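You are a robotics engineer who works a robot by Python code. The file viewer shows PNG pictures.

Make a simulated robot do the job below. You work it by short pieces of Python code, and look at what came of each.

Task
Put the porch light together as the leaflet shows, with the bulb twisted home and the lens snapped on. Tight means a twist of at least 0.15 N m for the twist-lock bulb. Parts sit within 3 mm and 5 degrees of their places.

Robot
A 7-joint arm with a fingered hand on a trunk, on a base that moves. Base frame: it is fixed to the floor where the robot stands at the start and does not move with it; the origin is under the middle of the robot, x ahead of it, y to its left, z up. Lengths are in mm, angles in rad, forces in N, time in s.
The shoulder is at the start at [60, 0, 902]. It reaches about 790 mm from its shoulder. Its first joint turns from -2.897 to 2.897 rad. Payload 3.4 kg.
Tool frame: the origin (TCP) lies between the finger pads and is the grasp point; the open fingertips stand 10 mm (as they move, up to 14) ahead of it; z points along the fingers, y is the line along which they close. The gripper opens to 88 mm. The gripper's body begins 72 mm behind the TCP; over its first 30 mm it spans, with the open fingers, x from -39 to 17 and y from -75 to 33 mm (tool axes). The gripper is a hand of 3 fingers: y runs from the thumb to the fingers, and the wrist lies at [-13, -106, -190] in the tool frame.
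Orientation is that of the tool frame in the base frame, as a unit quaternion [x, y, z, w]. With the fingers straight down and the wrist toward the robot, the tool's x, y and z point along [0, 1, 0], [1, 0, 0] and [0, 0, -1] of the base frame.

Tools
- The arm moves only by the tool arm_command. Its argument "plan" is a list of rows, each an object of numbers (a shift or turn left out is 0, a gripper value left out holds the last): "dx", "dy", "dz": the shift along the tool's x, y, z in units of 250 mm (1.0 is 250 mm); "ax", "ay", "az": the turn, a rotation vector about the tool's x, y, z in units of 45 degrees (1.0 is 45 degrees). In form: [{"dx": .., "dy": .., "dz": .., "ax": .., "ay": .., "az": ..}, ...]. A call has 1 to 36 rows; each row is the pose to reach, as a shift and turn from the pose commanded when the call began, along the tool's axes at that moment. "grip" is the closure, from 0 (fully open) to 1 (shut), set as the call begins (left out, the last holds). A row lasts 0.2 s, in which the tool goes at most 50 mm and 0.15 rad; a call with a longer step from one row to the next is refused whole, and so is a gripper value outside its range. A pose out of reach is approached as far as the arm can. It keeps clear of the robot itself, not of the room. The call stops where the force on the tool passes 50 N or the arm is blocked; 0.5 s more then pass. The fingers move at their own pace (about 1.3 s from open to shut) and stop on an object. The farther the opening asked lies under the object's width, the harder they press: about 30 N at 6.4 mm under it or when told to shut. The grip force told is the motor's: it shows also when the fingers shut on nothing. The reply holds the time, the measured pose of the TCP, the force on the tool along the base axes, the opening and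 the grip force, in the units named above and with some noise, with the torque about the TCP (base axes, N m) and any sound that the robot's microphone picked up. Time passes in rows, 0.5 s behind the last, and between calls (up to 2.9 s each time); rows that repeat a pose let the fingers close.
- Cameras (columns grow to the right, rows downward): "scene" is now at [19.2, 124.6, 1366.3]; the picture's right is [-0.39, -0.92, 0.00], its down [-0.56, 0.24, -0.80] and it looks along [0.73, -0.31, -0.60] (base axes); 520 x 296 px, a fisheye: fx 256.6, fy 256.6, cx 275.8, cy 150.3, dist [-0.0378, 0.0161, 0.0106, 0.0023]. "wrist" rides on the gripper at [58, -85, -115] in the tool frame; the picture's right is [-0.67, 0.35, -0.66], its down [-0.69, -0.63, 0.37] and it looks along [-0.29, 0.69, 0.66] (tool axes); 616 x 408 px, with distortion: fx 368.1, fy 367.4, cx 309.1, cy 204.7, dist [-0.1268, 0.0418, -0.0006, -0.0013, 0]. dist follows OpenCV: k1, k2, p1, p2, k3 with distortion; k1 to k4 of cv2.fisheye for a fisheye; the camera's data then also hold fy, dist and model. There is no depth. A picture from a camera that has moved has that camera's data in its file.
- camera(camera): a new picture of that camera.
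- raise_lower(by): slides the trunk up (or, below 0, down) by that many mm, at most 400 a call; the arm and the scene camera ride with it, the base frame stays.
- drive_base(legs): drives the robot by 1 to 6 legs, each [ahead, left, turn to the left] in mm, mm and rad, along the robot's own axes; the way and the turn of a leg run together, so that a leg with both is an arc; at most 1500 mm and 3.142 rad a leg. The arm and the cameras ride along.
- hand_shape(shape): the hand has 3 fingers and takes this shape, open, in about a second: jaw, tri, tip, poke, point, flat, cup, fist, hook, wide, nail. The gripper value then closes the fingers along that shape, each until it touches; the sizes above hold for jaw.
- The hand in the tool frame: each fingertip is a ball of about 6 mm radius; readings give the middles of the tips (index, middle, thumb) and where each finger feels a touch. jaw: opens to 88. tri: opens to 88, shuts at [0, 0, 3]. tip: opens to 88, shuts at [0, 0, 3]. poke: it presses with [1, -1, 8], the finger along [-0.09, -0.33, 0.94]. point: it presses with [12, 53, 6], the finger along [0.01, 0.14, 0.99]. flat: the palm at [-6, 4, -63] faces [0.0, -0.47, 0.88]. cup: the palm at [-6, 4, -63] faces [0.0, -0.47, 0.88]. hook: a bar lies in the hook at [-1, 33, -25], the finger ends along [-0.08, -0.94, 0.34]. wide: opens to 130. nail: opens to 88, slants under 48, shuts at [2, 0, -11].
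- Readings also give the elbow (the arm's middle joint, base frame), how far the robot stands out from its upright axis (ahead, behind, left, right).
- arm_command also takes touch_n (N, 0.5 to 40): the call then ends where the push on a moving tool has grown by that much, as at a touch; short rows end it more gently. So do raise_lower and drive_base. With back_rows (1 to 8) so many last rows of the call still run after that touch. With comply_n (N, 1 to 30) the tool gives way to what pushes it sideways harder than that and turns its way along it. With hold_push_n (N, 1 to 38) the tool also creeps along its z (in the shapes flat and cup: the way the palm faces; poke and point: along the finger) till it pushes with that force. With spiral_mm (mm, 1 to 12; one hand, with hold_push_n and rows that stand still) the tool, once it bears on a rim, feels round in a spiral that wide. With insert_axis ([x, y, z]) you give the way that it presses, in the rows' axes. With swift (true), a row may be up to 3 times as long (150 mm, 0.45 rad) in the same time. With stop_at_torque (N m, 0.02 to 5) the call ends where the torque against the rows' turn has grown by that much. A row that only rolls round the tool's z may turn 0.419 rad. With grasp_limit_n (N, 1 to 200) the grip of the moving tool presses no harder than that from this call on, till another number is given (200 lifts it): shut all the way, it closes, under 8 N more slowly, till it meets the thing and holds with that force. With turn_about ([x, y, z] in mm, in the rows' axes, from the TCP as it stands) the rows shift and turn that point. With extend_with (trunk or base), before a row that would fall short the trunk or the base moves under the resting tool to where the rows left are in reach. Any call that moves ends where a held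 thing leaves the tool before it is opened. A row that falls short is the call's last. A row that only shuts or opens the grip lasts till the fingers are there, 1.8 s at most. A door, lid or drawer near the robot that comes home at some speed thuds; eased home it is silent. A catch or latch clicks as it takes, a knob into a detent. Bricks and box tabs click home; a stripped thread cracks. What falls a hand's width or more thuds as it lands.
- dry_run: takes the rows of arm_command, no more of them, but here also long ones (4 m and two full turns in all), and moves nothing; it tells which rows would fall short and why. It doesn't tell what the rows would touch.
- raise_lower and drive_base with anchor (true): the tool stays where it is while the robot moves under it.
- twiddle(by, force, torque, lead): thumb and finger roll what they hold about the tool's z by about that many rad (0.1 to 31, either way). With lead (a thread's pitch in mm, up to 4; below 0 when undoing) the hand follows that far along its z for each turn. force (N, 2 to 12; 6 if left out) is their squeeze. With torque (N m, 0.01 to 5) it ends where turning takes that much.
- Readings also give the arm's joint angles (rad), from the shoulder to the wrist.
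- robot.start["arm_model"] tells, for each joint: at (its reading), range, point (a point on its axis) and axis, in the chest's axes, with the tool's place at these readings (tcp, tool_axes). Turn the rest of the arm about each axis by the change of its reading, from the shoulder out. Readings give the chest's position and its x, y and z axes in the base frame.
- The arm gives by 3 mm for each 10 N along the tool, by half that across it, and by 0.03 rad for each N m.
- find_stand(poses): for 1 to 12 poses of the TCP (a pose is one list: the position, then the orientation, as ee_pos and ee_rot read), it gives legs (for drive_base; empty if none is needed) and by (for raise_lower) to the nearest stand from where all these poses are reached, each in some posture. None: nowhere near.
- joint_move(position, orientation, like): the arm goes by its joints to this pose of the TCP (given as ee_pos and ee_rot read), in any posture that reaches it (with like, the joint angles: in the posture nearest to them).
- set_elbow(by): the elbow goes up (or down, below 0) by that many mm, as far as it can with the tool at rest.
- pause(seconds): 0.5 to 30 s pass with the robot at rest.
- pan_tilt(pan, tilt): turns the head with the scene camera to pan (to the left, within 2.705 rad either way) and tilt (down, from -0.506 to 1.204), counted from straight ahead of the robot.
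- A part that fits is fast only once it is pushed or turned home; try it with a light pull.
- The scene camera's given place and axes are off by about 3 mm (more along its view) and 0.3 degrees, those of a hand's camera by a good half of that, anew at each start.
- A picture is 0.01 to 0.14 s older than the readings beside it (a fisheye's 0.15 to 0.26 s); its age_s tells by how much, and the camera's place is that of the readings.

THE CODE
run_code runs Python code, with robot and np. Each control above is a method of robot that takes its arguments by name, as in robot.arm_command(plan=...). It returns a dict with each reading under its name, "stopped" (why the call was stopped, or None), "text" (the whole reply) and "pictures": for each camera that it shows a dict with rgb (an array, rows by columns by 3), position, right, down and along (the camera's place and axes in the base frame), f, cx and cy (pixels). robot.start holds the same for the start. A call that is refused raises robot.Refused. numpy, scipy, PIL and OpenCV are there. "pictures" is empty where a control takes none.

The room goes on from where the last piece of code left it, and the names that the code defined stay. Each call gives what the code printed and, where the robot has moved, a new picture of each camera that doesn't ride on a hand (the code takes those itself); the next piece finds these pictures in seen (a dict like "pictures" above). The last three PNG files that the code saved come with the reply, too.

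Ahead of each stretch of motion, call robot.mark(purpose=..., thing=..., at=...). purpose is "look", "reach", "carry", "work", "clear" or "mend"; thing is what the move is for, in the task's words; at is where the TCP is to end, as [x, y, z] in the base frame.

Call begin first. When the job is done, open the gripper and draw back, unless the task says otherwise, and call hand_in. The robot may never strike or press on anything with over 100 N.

Request:
begin()

```text
The code runs in /workdir/runs/start0.
time_s: 0.0
ee_pos: [464.9, 15.1, 1034.3]
ee_rot: [0.707, 0.707, 0.0, 0.001]
force: [0.0, 0.0, 0.9]
ft_torque: [0.0, 0.01, 0.02]
grip_width: 87.6
finger_force: 0.0
shape: jaw
fingertips: [[4.4, 49.3, 2.4], [-8.8, 50.1, 4.4], [0.0, -50.3, 0.6]]
joint angles: [0.014, -0.159, 0.021, 1.646, -0.002, 1.009, 0.007]
elbow: [53.5, 0.3, 1165.5]
trunk travel left (down, up): [-375.0, 215.0]
robot x, y, heading: [1.6, -1.1, 0.002]
stands out: [529.0, 245.0, 241.0, 236.0]
chest position: [-0.5, 0.8, 900.4]
chest axes: [[1.0, 0.0, 0.0005], [0.0, 1.0, -0.0005], [-0.0005, 0.0005, 1.0]]
head pan, tilt: [-0.403, 0.649]
at 0 s; pictures: scene
```

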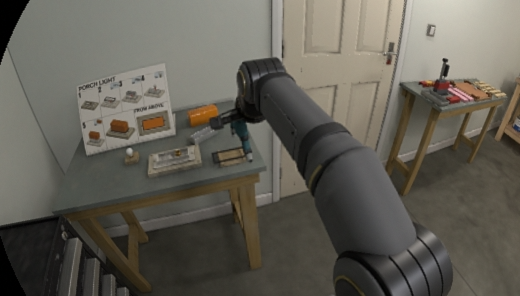

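```python
import cv2, json
from PIL import Image
print({k:v for k,v in robot.start.items() if k not in('pictures',)})
s=robot.camera(camera='scene'); w=robot.camera(camera='wrist')
ps=s['pictures']['scene']; pw=w['pictures']['wrist']
print({k:v for k,v in ps.items() if k!='rgb'}); print({k:v for k,v in pw.items() if k!='rgb'})
def save(img,name,box=None,k=2):
    if box: img=img[box[1]:box[3],box[0]:box[2]]
    Image.fromarray(cv2.resize(img,None,fx=k,fy=k,interpolation=cv2.INTER_CUBIC)).save(name)
save(ps['rgb'],'s.png',(50,50,290,220),5)
save(pw['rgb'],'w.png',None,2)
```

```text
{'stopped': None, 'text': 'time_s: 0.0\nee_pos: [464.9, 15.1, 1034.3]\nee_rot: [0.707, 0.707, 0.0, 0.001]\nforce: [0.0, 0.0, 0.9]\nft_torque: [0.0, 0.01, 0.02]\ngrip_width: 87.6\nfinger_force: 0.0\nshape: jaw\nfingertips: [[4.4, 49.3, 2.4], [-8.8, 50.1, 4.4], [0.0, -50.3, 0.6]]\njoint angles: [0.014, -0.159, 0.021, 1.646, -0.002, 1.009, 0.007]\nelbow: [53.5, 0.3, 1165.5]\ntrunk travel left (down, up): [-375.0, 215.0]\nrobot x, y, heading: [1.6, -1.1, 0.002]\nstands out: [529.0, 245.0, 241.0, 236.0]\nchest position: [-0.5, 0.8, 900.4]\nchest axes: [[1.0, 0.0, 0.0005], [0.0, 1.0, -0.0005], [-0.0005, 0.0005, 1.0]]\nhead pan, tilt: [-0.403, 0.649]', 'time_s': 0.0, 'ee_pos': [464.9, 15.1, 1034.3], 'ee_rot': [0.707, 0.707, 0.0, 0.001], 'force': [0.0, 0.0, 0.9], 'ft_torque': [0.0, 0.01, 0.02], 'grip_width': 87.6, 'finger_force': 0.0, 'shape': 'jaw', 'fingertips': [[4.4, 49.3, 2.4], [-8.8, 50.1, 4.4], [0.0, -50.3, 0.6]], 'joint angles': [0.014, -0.159, 0.021, 1.646, -0.002, 1.009, 0.007], 'elbow': [53.5, 0.3, 1165.5], 'trunk travel left (down, up)': [-375.0, 215.0], 'robot x, y, heading': [1.6, -1.1, 0.002], 'stands out': [529.0, 245.0, 241.0, 236.0], 'chest position': [-0.5, 0.8, 900.4], 'chest axes':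 [[1.0, 0.0, 0.0005], [0.0, 1.0, -0.0005], [-0.0005, 0.0005, 1.0]], 'head pan, tilt': [-0.403, 0.649], 'arm_model': {'at': [0.01449, -0.15848, 0.02077, 1.64585, -0.00122, 1.00828, 0.0075], 'range': [[-2.86234, 2.86234], [-1.46608, 2.05949], [-2.56563, 2.56563], [0.03491, 2.56563], [-2.86234, 2.86234], [-2.00713, 2.00713], [-3.00197, 3.00197]], 'point': [[60.4, -0.4, -153.2], [60.5, -0.5, 0.3], [48.2, -0.4, 77.5], [53.4, 0.2, 262.8], [149.6, 0.9, 305.2], [360.1, 2.2, 322.7], [402.2, 2.2, 266.7]], 'axis': [[-0.0005, 0.0005, -1.0], [0.0145, 0.9999, 0.0005], [-0.1572, 0.0018, 0.9876], [-0.0061, 1.0, -0.0027], [0.9966, 0.0063, 0.0827], [-0.006, 1.0, -0.0039], [0.6014, 0.0005, -0.799]], 'slides': [False, False, False, False, False, False, False], 'tcp': [465.9, 15.0, 132.8], 'tool_axes': [[0.0, 1.0, 0.0006], [1.0, 0.0, -0.0005], [-0.0005, 0.0006, -1.0]]}}
{'position': array([  19.2,  124.6, 1366.3]), 'right': array([-3.929e-01, -9.196e-01,  3.000e-04]), 'down': array([-0.5555,  0.2371, -0.797 ]), 'along': array([ 0.7329, -0.3133, -0.6039]), 'f': 256.6, 'cx': 275.8, 'cy': 150.3, 'fy': 256.6, 'dist': array([-0.0378,  0.0161,  0.0106,  0.0023]), 'model': 'fisheye', 'age_s': 0.178}
{'position': array([ 378.4,   72.8, 1149.6]), 'right': array([ 0.3493, -0.6697,  0.6554]), 'down': array([-0.6292, -0.6859, -0.3656]), 'along': array([ 0.6944, -0.2847, -0.6609]), 'f': 368.1, 'cx': 309.1, 'cy': 204.7, 'fy': 367.4, 'dist': array([-0.1268,  0.0418, -0.0006, -0.0013,  0.    ]), 'model': 'radial', 'age_s': 0.043}
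at 0 s; pictures: s.png, w.png
```

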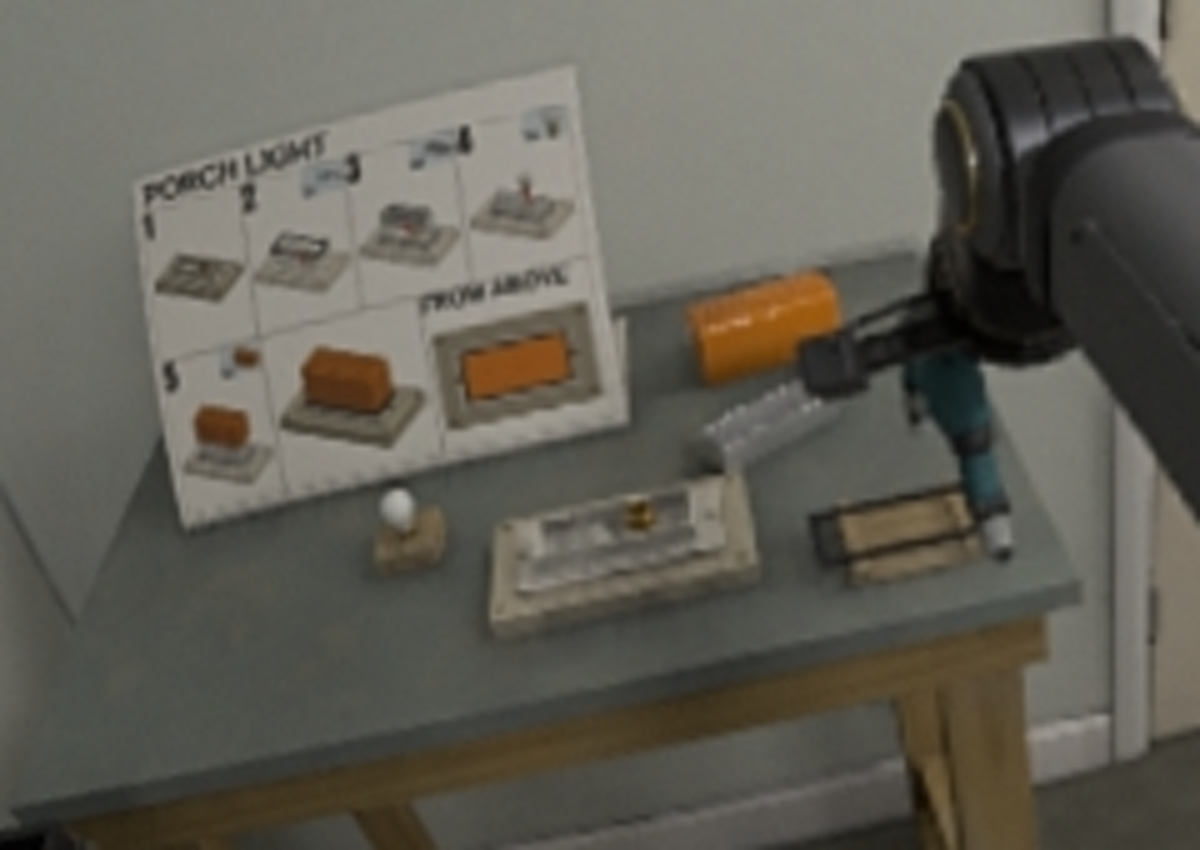

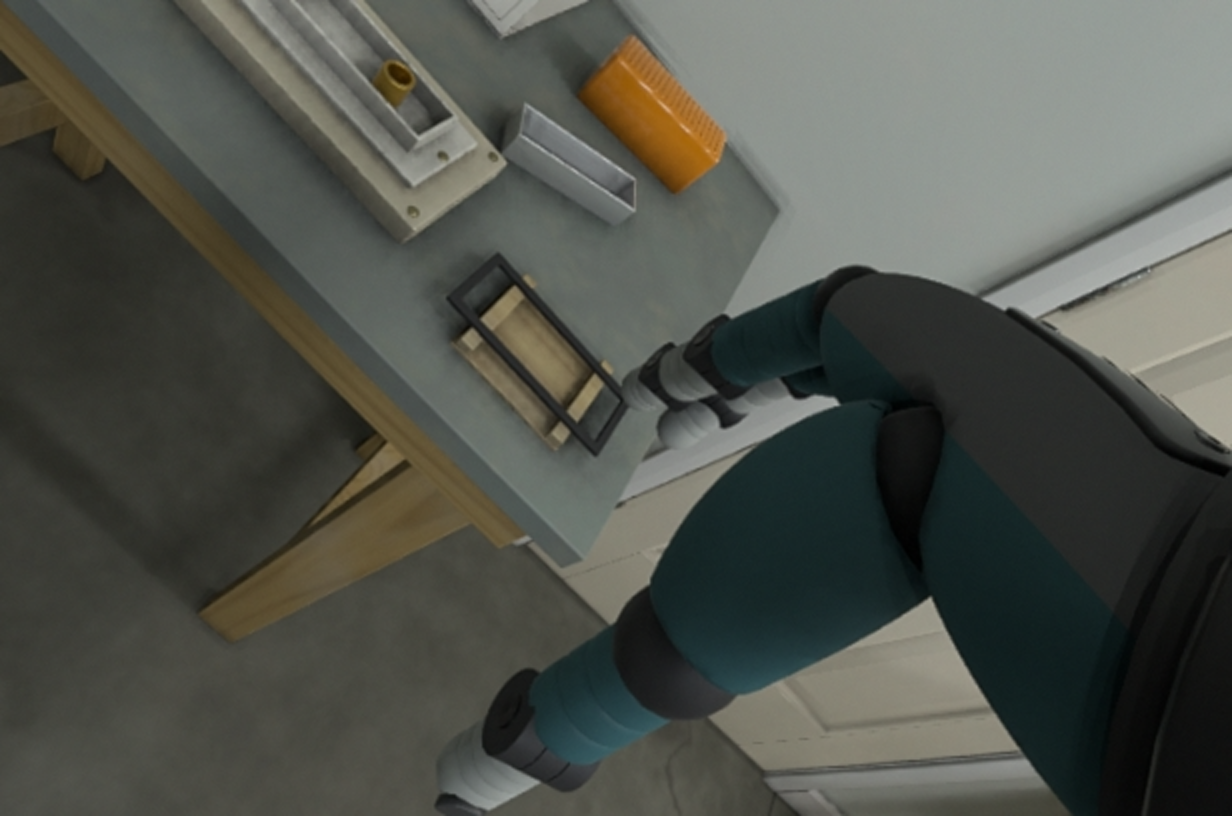

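```python
from scipy.spatial.transform import Rotation as R
from scipy.optimize import least_squares
def grab(cam,n=6):
    L=[robot.camera(camera=cam) for _ in range(n)]
    P=[l['pictures'][cam] for l in L]
    p=dict(P[-1]); p['rgb']=np.clip(np.mean([q['rgb'].astype(float) for q in P],0),0,255).astype(np.uint8)
    for k in('position','right','down','along'): p[k]=np.mean([q[k] for q in P],0)
    p['reading']={k:v for k,v in L[-1].items() if k not in('pictures','text')}
    return p
def KM(p): return np.array([[p['f'],0,p['cx']],[0,p['fy'],p['cy']],[0,0,1.]])
def RM(p):
    M=np.array([p['right'],p['down'],p['along']],float); u,_,v=np.linalg.svd(M); return u@v
def ray(p,uv):
    uv=np.array(uv,float).reshape(-1,1,2)
    if p['model']=='fisheye': n=cv2.fisheye.undistortPoints(uv,KM(p),np.array(p['dist'],float))
    else: n=cv2.undistortPointsIter(uv,KM(p),np.array(p['dist'],float),None,None,(3,50,1e-9))
    n=n.reshape(-1,2); d=np.c_[n,np.ones(len(n))]@RM(p); return d/np.linalg.norm(d,axis=1)[:,None]
def proj(p,X):
    X=np.array(X,float).reshape(-1,3); c=(X-p['position'])@RM(p).T
    if p['model']=='fisheye': uv,_=cv2.fisheye.projectPoints(c.reshape(-1,1,3),np.zeros(3),np.zeros(3),KM(p),np.array(p['dist'],float))
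    else: uv,_=cv2.projectPoints(c,np.zeros(3),np.zeros(3),KM(p),np.array(p['dist'],float))
    return uv.reshape(-1,2)
def onz(p,uv,z):
    d=ray(p,uv); t=(z-p['position'][2])/d[:,2]; return p['position']+d*t[:,None]
def tri(obs):
    A=np.zeros((3,3));b=np.zeros(3);L=[]
    for p,uv in obs:
        d=ray(p,uv)[0];M=np.eye(3)-np.outer(d,d);A+=M;b+=M@p['position'];L.append((M,p['position']))
    X=np.linalg.solve(A,b); return X.round(1),[round(float(np.linalg.norm(M@(X-o))),1) for M,o in L]
def crop(p,name,box,k,step=10,pts=None,gain=1.0,lines=None):
    img=p['rgb'][box[1]:box[3],box[0]:box[2]]
    im=cv2.resize(np.clip(img*gain,0,255).astype(np.uint8),None,fx=k,fy=k,interpolation=cv2.INTER_CUBIC).copy()
    f=lambda u,v:(int(round((u-box[0]+.5)*k-.5)),int(round((v-box[1]+.5)*k-.5)))
    if step:
        for u in range(-(-box[0]//step)*step,box[2],step):
            x=f(u,0)[0]; cv2.line(im,(x,0),(x,8),(255,255,0),1); cv2.putText(im,str(u),(x-12,20),0,.38,(255,255,0),1)
        for v in range(-(-box[1]//step)*step,box[3],step):
            y=f(0,v)[1]; cv2.line(im,(0,y),(8,y),(255,255,0),1); cv2.putText(im,str(v),(10,y+4),0,.38,(255,255,0),1)
    if pts is not None:
        for u,v in pts: cv2.circle(im,f(u,v),3,(255,0,0),1)
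    if lines is not None:
        for L in lines:
            for a,b in zip(L[:-1],L[1:]): cv2.line(im,f(*a),f(*b),(0,255,0),1)
    Image.fromarray(im).save(name)
def unc(box,k,xy): return (np.array(xy,float)+.5)/k-.5+np.array(box[:2])
np.set_printoptions(suppress=True,precision=3,linewidth=150)
S0=grab('scene',10); W0=grab('wrist',6)
print(S0['reading']['time_s'])
crop(S0,'s.png',(70,55,190,165),10,gain=1.3)
crop(S0,'s2.png',(115,95,275,195),8,gain=1.3)
crop(W0,'w.png',(130,0,400,290),4,step=20,gain=1.3)
```

```text
Traceback (most recent call last):
  File "code2", line 49, in <module>
    print(S0['reading']['time_s'])
          ~~~~~~~~~~~~~^^^^^^^^^^
KeyError: 'time_s'
at 0 s; pictures: none, as the robot has not moved
```

```python
print(S0['reading'])
crop(S0,'s.png',(70,55,190,165),10,gain=1.3)
crop(S0,'s2.png',(115,95,275,195),8,gain=1.3)
crop(W0,'w.png',(130,0,400,290),4,step=20,gain=1.3)
```

```text
{'stopped': None, 'taken': ''}
at 0 s; pictures: s.png, s2.png, w.png
```

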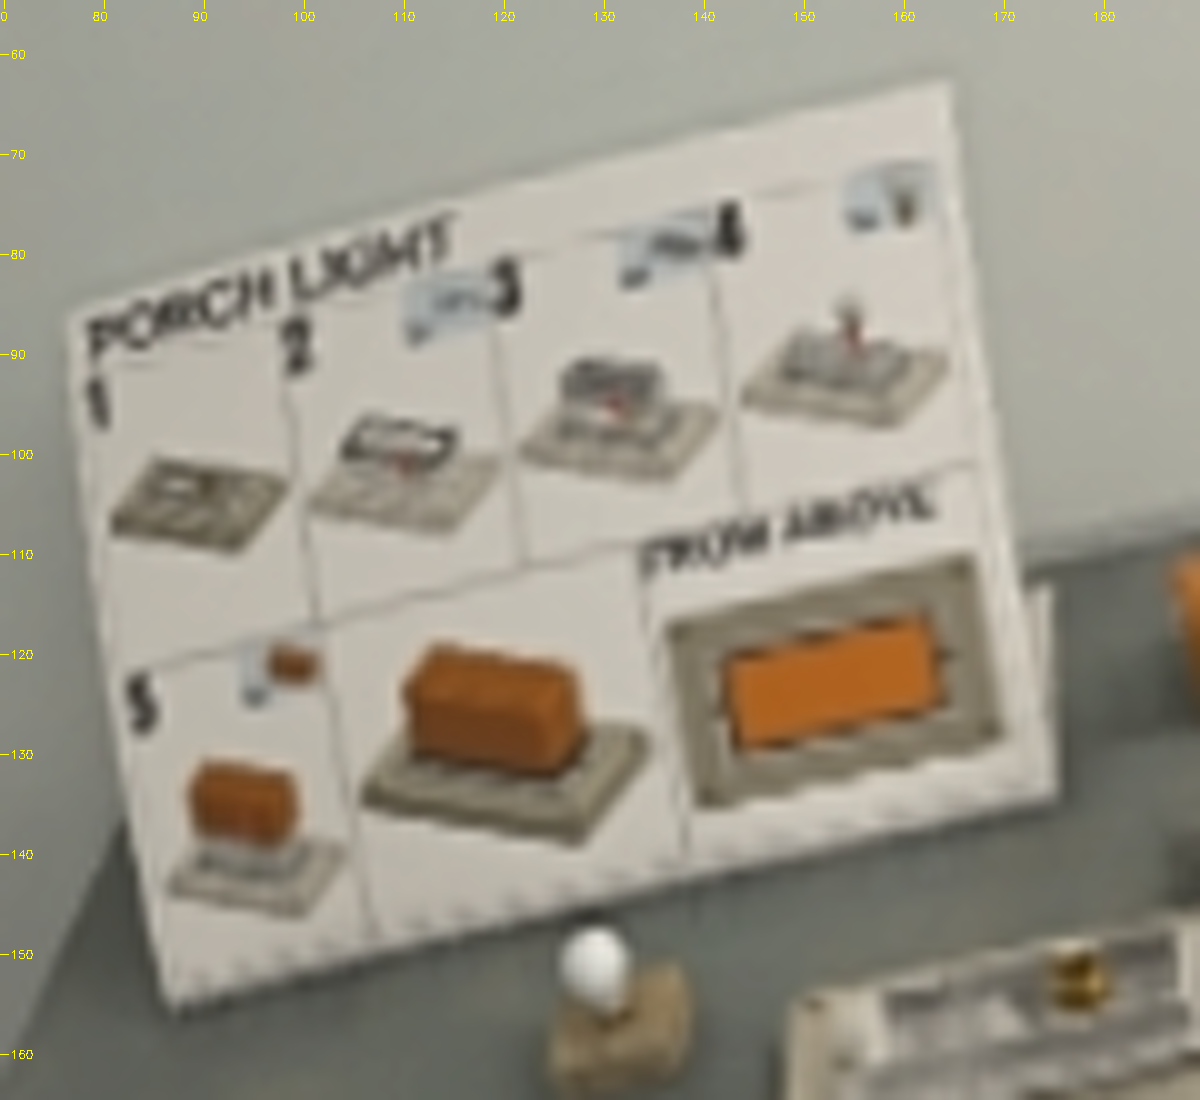

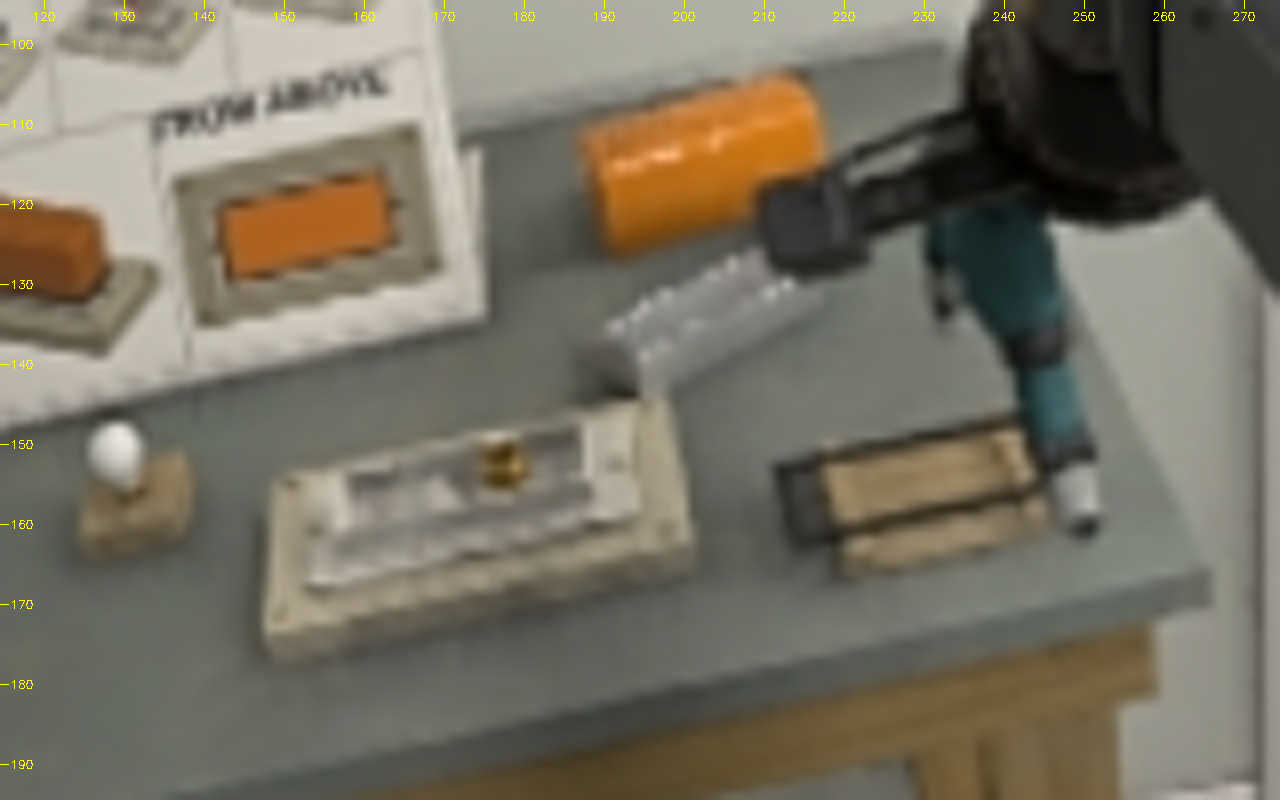

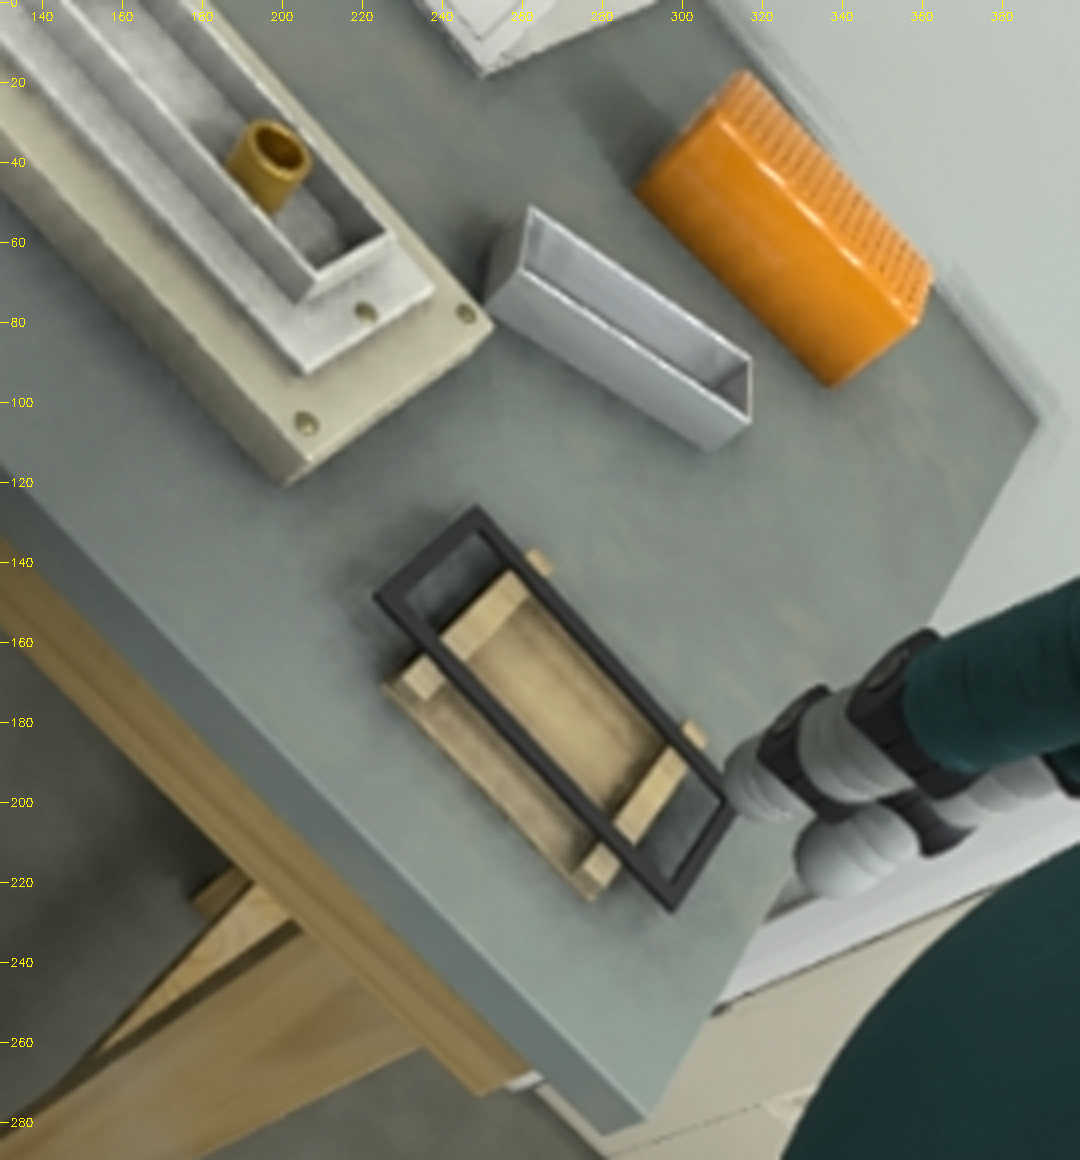

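```python
s=lambda x,y:unc((115,95),8,(x,y)); w=lambda x,y:unc((130,0),4,(x,y))
for n,a,b in [('table front right',(1208,570),(650,1117)),('table back right',(942,45),(1040,418)),('socket top',(505,455),(277,148)),('board FR screw',(668,531),(306,422)),('board BR screw',(652,405),(466,313)),('plate screw',(618,463),(365,311)),('gasket BL',(775,462),(477,505)),('gasket FL',(792,545),(374,596)),('lens FL bottom',(610,257),(637,190)),('leaflet BR',(485,315),(485,76)),('refl BL top',(610,325),(531,207))]:
    print(n,tri([(S0,s(*a)),(W0,w(*b))]))
```

```text
table front right (array([609.6, -92.1, 827.9]), [0.2, 0.2])
table back right (array([1178.4, -131.5,  801. ]), [1.0, 1.0])
socket top (array([728.9, 171.5, 878.6]), [2.3, 2.3])
board FR screw (array([681.6, 111.7, 856.7]), [1.9, 1.9])
board BR screw (array([747.4, 105.3, 872.8]), [2.2, 2.2])
plate screw (array([726.9, 125.1, 862.2]), [2.4, 2.4])
gasket BL (array([688.9,  63.1, 872.9]), [0.8, 0.8])
gasket FL (array([646.9,  66. , 862.7]), [1.3, 1.3])
lens FL bottom (array([982.3, 106.6, 812.1]), [3.2, 3.2])
leaflet BR (array([926.2, 176.8, 827.7]), [4.0, 4.0])
refl BL top (array([786.9, 115.5, 890.7]), [3.2, 3.2])
at 0 s; pictures: none, as the robot has not moved
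```

```python
def ortho(p,name,z,xr,yr,k=2,gain=1.2,step=50,ret=False,polys=None):
    xs=np.arange(xr[1],xr[0],-1/k); ys=np.arange(yr[1],yr[0],-1/k)
    X,Y=np.meshgrid(xs,ys,indexing='ij'); P=np.c_[X.ravel(),Y.ravel(),np.full(X.size,z)]
    c=(P-p['position'])@RM(p).T
    x=c[:,0]/c[:,2]; y=c[:,1]/c[:,2]; d=p['dist']
    if p['model']=='fisheye':
        r=np.hypot(x,y); th=np.arctan(r); f=th*(1+d[0]*th**2+d[1]*th**4+d[2]*th**6+d[3]*th**8)/np.maximum(r,1e-9); xd=x*f; yd=y*f
    else:
        r2=x*x+y*y; f=1+d[0]*r2+d[1]*r2*r2; xd=x*f+2*d[2]*x*y+d[3]*(r2+2*x*x); yd=y*f+d[2]*(r2+2*y*y)+2*d[3]*x*y
    u=xd*p['f']+p['cx']; v=yd*p['fy']+p['cy']; u[c[:,2]<=0]=-9
    im=cv2.remap(p['rgb'],u.reshape(X.shape).astype(np.float32),v.reshape(X.shape).astype(np.float32),cv2.INTER_CUBIC)
    im=np.clip(im*gain,0,255).astype(np.uint8)
    if step:
        for a in range(-(-int(xr[0])//step)*step,int(xr[1]),step):
            r=int((xr[1]-a)*k); cv2.line(im,(0,r),(10,r),(255,255,0),1); cv2.putText(im,str(a),(12,r+4),0,.38,(255,255,0),1)
        for a in range(-(-int(yr[0])//step)*step,int(yr[1]),step):
            r=int((yr[1]-a)*k); cv2.line(im,(r,0),(r,10),(255,255,0),1); cv2.putText(im,str(a),(r-12,22),0,.38,(255,255,0),1)
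    if polys is not None:
        for L in polys:
            q=np.array([[(yr[1]-b[1])*k,(xr[1]-b[0])*k] for b in L]); cv2.polylines(im,[np.round(q*16).astype(np.int32)],True,(0,255,0),1,cv2.LINE_AA,4)
    if ret: return im
    Image.fromarray(im).save(name)
ortho(S0,'a.png',825,(400,1200),(-200,800),1.2)
ortho(W0,'b.png',825,(550,1150),(-200,400),1.6)
for z in (0,300,500,700): print(z,onz(S0,[(60,220),(118,280),(90,250),(140,296)],z).round())
print(onz(S0,[(255,268),(135,240),(150,290)],0).round())
crop(S0,'c.png',(0,170,280,296),4,step=20,gain=1.8)
```

```text
0 [[1500. 1432.    0.]
 [ 841.  832.    0.]
 [1125. 1067.    0.]
 [ 701.  688.    0.]]
300 [[1175. 1145.  300.]
 [ 660.  677.  300.]
 [ 882.  860.  300.]
 [ 551.  564.  300.]]
500 [[958. 954. 500.]
 [540. 573. 500.]
 [720. 722. 500.]
 [452. 482. 500.]]
700 [[741. 762. 700.]
 [420. 470. 700.]
 [558. 584. 700.]
 [352. 399. 700.]]
[[ 688.  -31.    0.]
 [1127.  688.    0.]
 [ 727.  617.    0.]]
at 0 s; pictures: a.png, b.png, c.png
```

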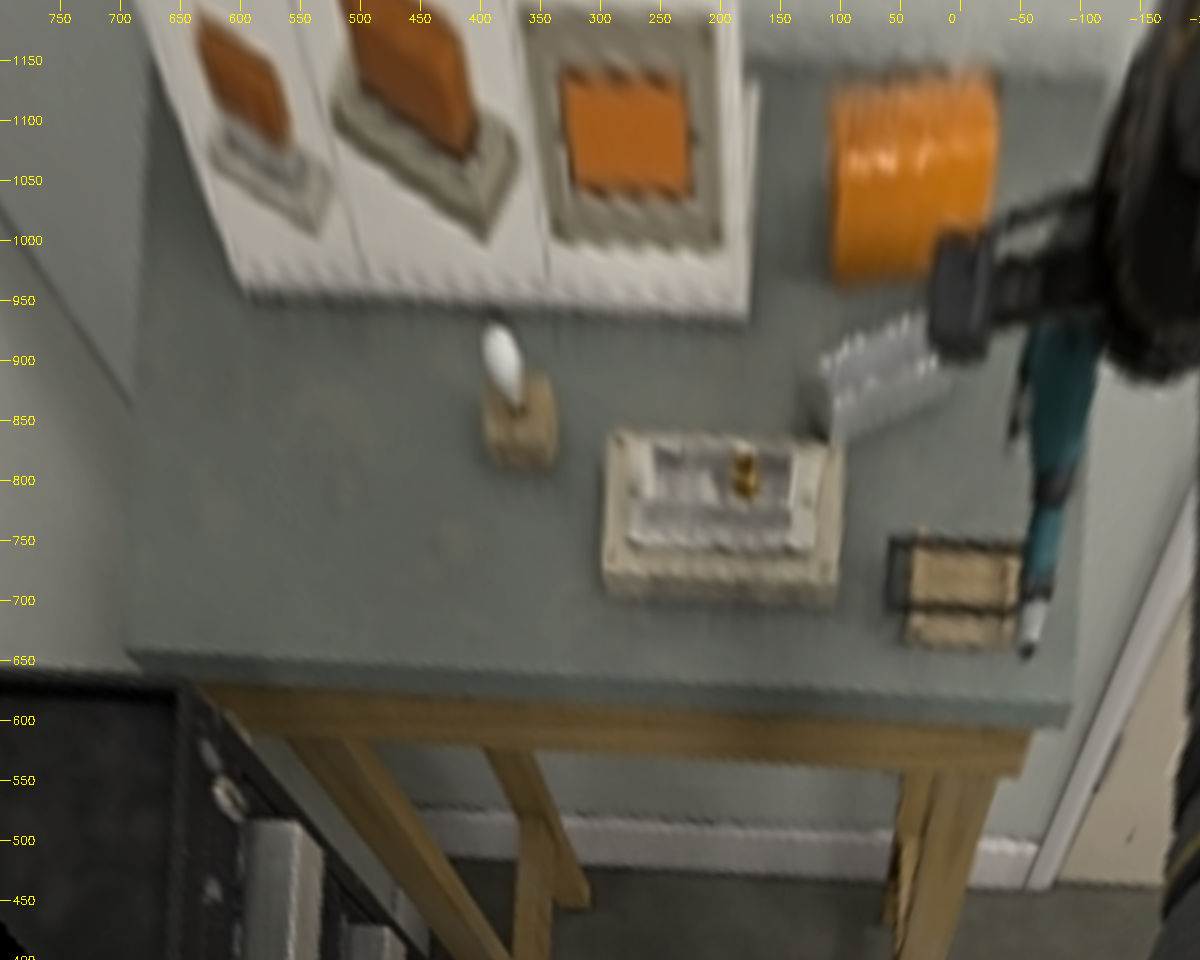

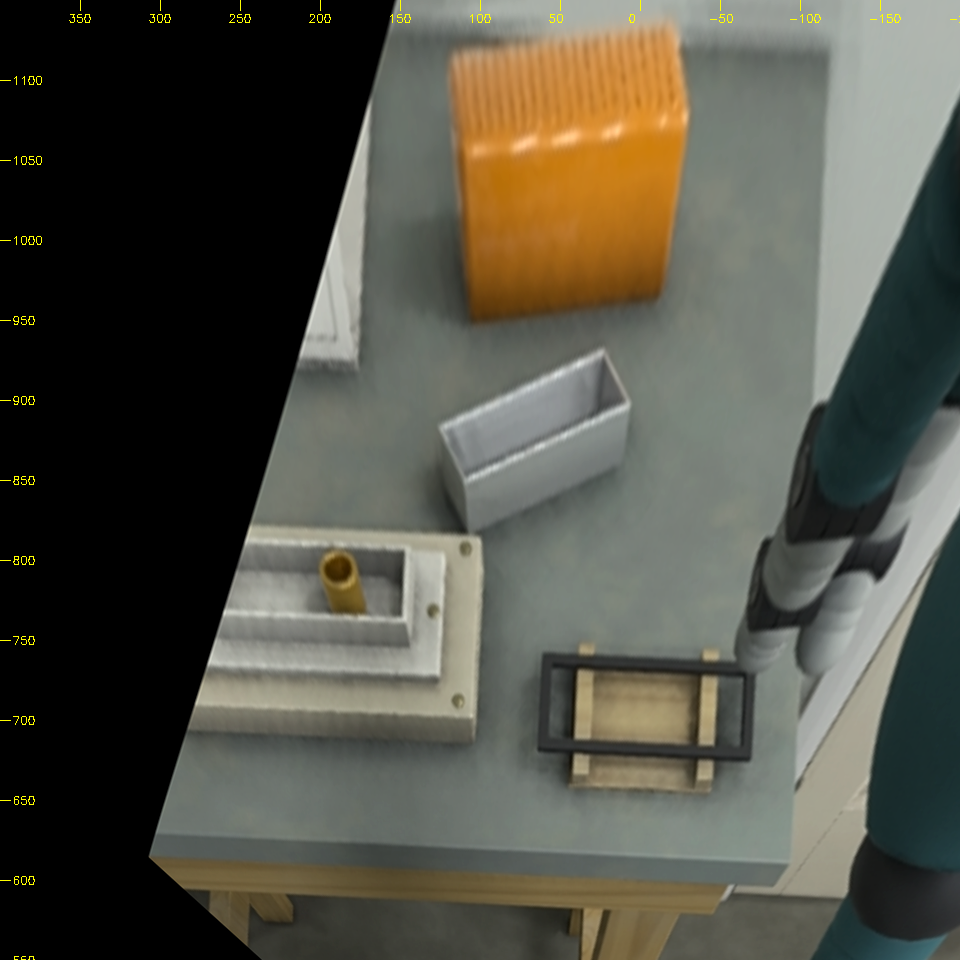

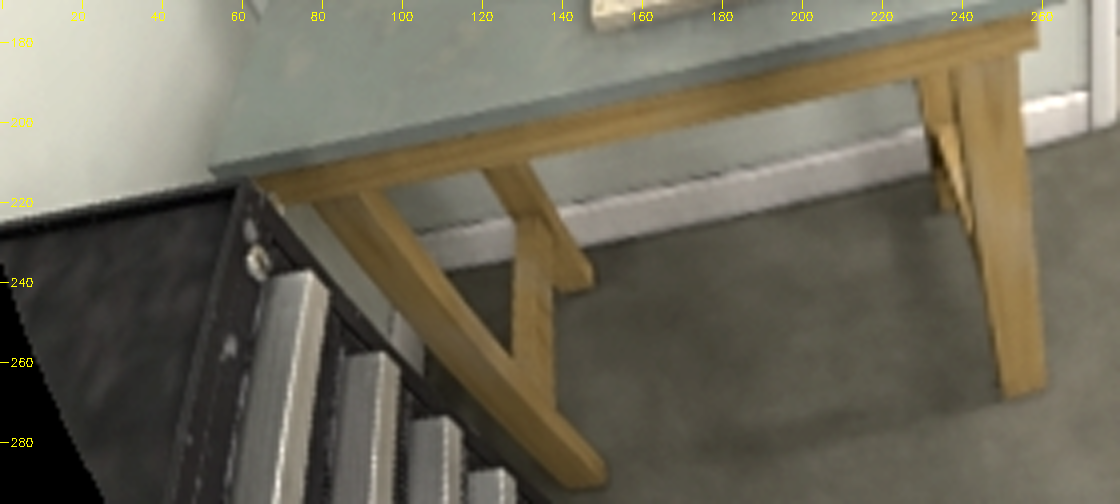

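```python
R0=R.from_matrix(np.array([[0,1,0],[1,0,0],[0,0,-1.]]).T)
def Rz(deg,tilt=0): return R.from_euler('z',deg,degrees=True)*R.from_euler('y',-tilt,degrees=True)*R0
def pose(p,deg): return list(map(float,p))+list(map(float,Rz(deg).as_quat()))
P=[pose((690,-5,860),0),pose((735,195,860),0),pose((850,60,860),25),pose((825,355,890),0),pose((975,45,880),7),pose((975,45,980),7),pose((735,195,990),0),pose((735,180,900),-45),pose((735,180,900),45)]
print(robot.find_stand(poses=P)['text'])
am=robot.start['arm_model']
def fk(q,chest=(0,0,900),hd=0):
    T=np.eye(4); pts=[]
    for i in range(7):
        p=np.array(am['point'][i]);a=np.array(am['axis'][i]);a/=np.linalg.norm(a)
        pts.append(T[:3,:3]@p+T[:3,3])
        M=np.eye(4);M[:3,:3]=R.from_rotvec(a*(q[i]-am['at'][i])).as_matrix();M[:3,3]=p-M[:3,:3]@p;T=T@M
    Rh=R.from_euler('z',hd).as_matrix()
    return Rh@(T[:3,:3]@am['tcp']+T[:3,3])+chest, R.from_matrix(Rh@T[:3,:3]@np.array(am['tool_axes']).T), np.array(pts)@Rh.T+chest
def ik(p,r,chest,q0=None):
    q0=np.array(am['at'] if q0 is None else q0)
    def f(q):
        a,b,_=fk(q,chest); return np.r_[a-p,300*(b*r.inv()).as_rotvec(),2*(q-q0)]
    lo,hi=np.array(am['range']).T
    s=least_squares(f,q0,bounds=(lo,hi)); return s.x,np.linalg.norm(s.fun[:6])
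for ch in [(300,120,900),(320,130,900)]:
  for p in P:
    q,e=ik(np.array(p[:3]),R.from_quat(p[3:]),np.array(ch)); print(p[:3],q.round(2),round(e,1))
```

```text
legs: [[375.0, 150.0, 0.0]]
by: 0.0
[690.0, -5.0, 860.0] [-0.03 -0.29 -0.52  2.29  0.31  0.55 -0.73] 0.1
[735.0, 195.0, 860.0] [ 0.02 -0.2   0.23  2.24 -0.19  0.47  0.37] 0.0
[850.0, 60.0, 860.0] [ 0.43  0.33  0.18  1.64  0.53  0.74 -1.03] 0.0
[825.0, 355.0, 890.0] [-0.53  0.32  0.03  1.54 -0.49  0.77  0.82] 0.0
[975.0, 45.0, 880.0] [ 0.25  0.79  0.12  0.87  0.13  0.88 -0.37] 0.1
[975.0, 45.0, 980.0] [ 0.21  0.96  0.1   0.25  0.1   1.3  -0.29] 9.1
[735.0, 195.0, 990.0] [-0.01 -0.27  0.18  1.89 -0.09  0.89  0.23] 0.0
[735.0, 180.0, 900.0] [-0.09 -0.09  0.31  2.   -0.66  1.06  1.47] 0.1
[735.0, 180.0, 900.0] [-0.05 -0.11 -0.12  2.03  0.62  0.87 -1.18] 0.1
[690.0, -5.0, 860.0] [-0.07 -0.36 -0.6   2.33  0.23  0.57 -0.72] 0.1
[735.0, 195.0, 860.0] [ 0.04 -0.29  0.22  2.32 -0.12  0.47  0.28] 0.0
[850.0, 60.0, 860.0] [ 0.42  0.26  0.12  1.72  0.59  0.75 -1.11] 0.1
[825.0, 355.0, 890.0] [-0.48  0.24  0.09  1.66 -0.53  0.75  0.86] 0.0
[975.0, 45.0, 880.0] [ 0.29  0.68  0.13  1.03  0.16  0.82 -0.41] 0.0
[975.0, 45.0, 980.0] [ 0.25  0.81  0.11  0.49  0.12  1.22 -0.33] 0.2
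[735.0, 195.0, 990.0] [-0.   -0.36  0.16  1.96 -0.06  0.9   0.19] 0.0
[735.0, 180.0, 900.0] [ 0.03 -0.18  0.4   2.08 -0.61  1.03  1.43] 0.1
[735.0, 180.0, 900.0] [-0.12 -0.19 -0.21  2.1   0.59  0.88 -1.19] 0.1
at 0 s; pictures: scene
```

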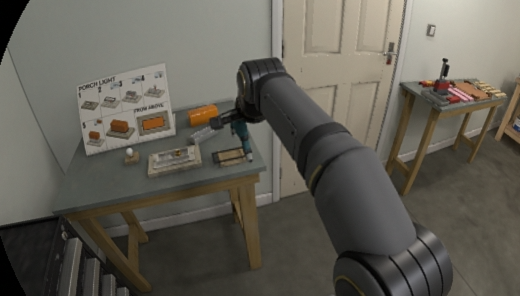

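```python
robot.mark(purpose='reach',thing='gasket',at=[790,145,1034])
r=robot.drive_base(legs=[[325,130,0]]); print(r['text'])
robot.mark(purpose='look',thing='leaflet and parts',at=[790,145,1034])
r=robot.pan_tilt(pan=0.0,tilt=0.72); print(r['text'])
S1=grab('scene',10); W1=grab('wrist',6)
crop(S1,'s.png',(0,0,520,296),2.5,step=50,gain=1.2)
crop(W1,'w.png',(0,0,616,408),2,step=50,gain=1.2)
```

```text
time_s: 2.4
ee_pos: [792.7, 145.0, 1035.2]
ee_rot: [0.708, 0.707, 0.0, 0.001]
force: [-0.3, 0.2, -0.3]
ft_torque: [-0.02, 0.0, -0.02]
grip_width: 87.7
finger_force: 0.1
shape: jaw
fingertips: [[4.4, 49.3, 2.4], [-8.8, 50.1, 4.4], [0.0, -50.3, 0.6]]
joint angles: [0.014, -0.157, 0.021, 1.646, -0.002, 1.007, 0.009]
elbow: [377.0, 131.6, 1163.9]
trunk travel left (down, up): [-375.0, 215.0]
robot x, y, heading: [326.9, 130.4, -0.001]
stands out: [529.0, 260.0, 251.0, 251.0]
chest position: [327.3, 130.3, 900.6]
chest axes: [[1.0, -0.0028, 0.0007], [0.0028, 1.0, -0.0004], [-0.0007, 0.0004, 1.0]]
head pan, tilt: [-0.403, 0.649]
time_s: 3.6
ee_pos: [792.7, 145.0, 1035.0]
ee_rot: [0.708, 0.707, 0.0, 0.001]
force: [0.7, 0.4, -0.4]
ft_torque: [-0.01, -0.03, 0.0]
grip_width: 87.7
finger_force: 0.1
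shape: jaw
fingertips: [[4.4, 49.3, 2.4], [-8.8, 50.1, 4.4], [0.0, -50.3, 0.6]]
joint angles: [0.014, -0.157, 0.021, 1.646, -0.002, 1.007, 0.009]
elbow: [377.0, 131.6, 1163.9]
trunk travel left (down, up): [-375.0, 215.0]
robot x, y, heading: [326.7, 130.3, -0.001]
stands out: [529.0, 260.0, 251.0, 251.0]
chest position: [327.3, 130.3, 900.6]
chest axes: [[1.0, -0.0027, 0.0005], [0.0027, 1.0, -0.0006], [-0.0005, 0.0006, 1.0]]
head pan, tilt: [0.0, 0.721]
at 4 s; pictures: scene, s.png, w.png
```

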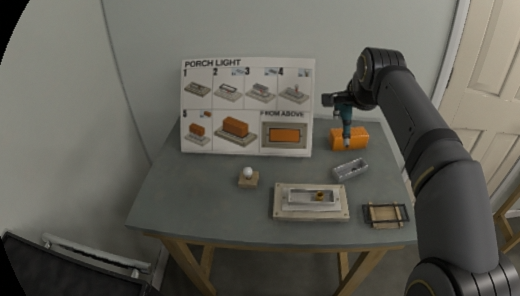

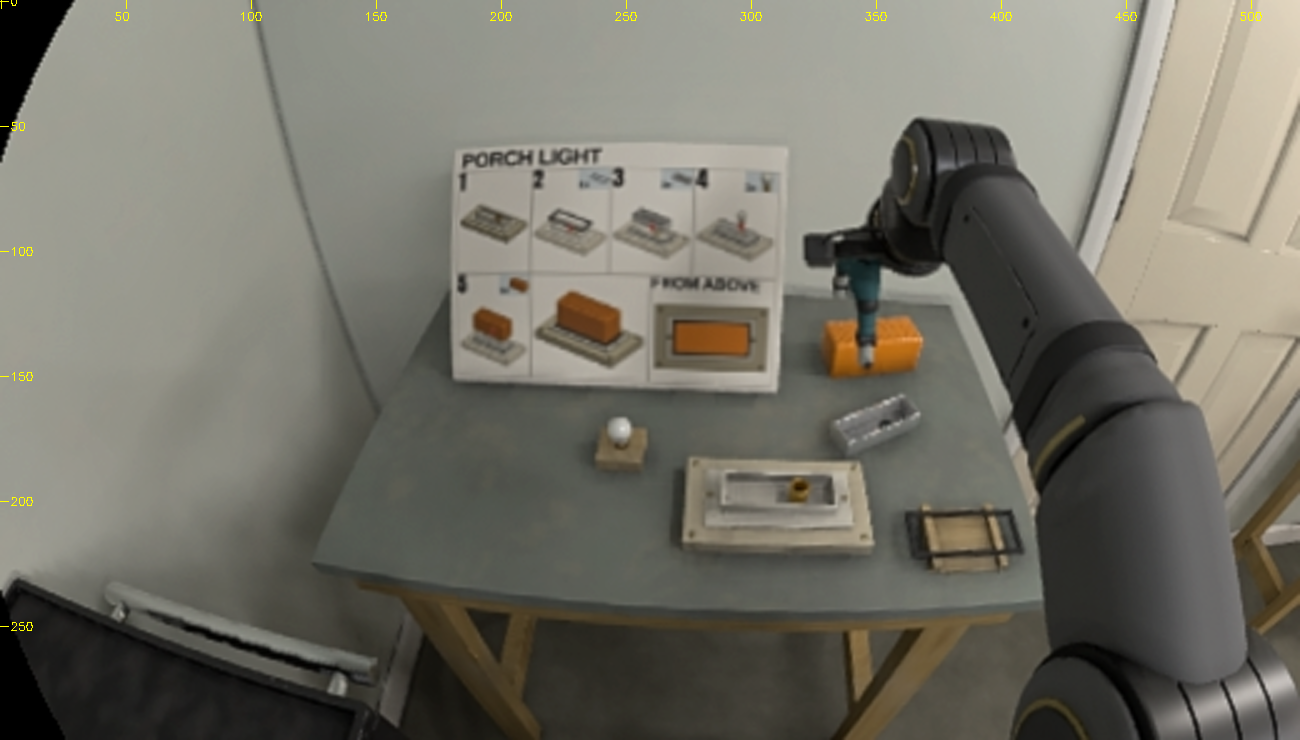

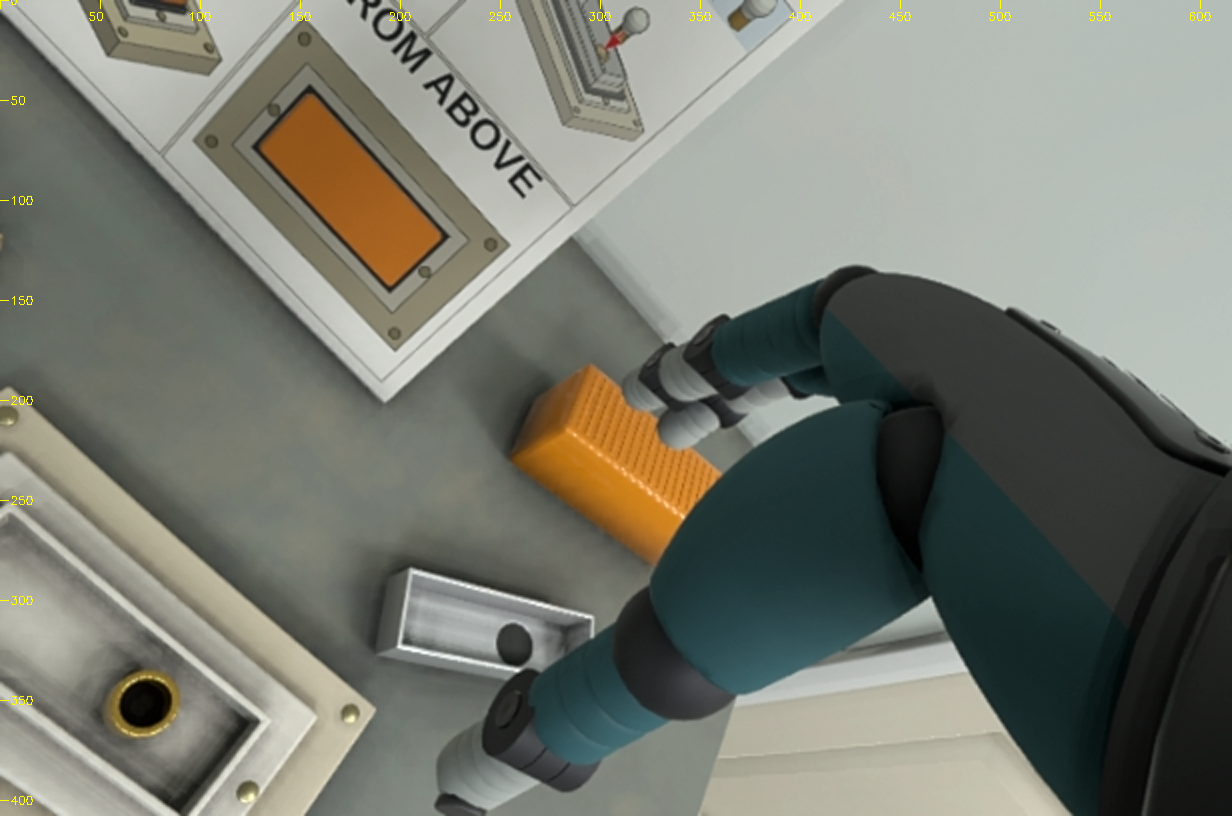

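```python
crop(W1,'a.png',(0,180,200,408),5,step=20,gain=1.15)
crop(W1,'b.png',(170,160,380,360),5,step=20,gain=1.15)
crop(S1,'c.png',(230,120,420,240),7,step=10,gain=1.3)
```

```text
at 4 s; pictures: a.png, b.png, c.png
```

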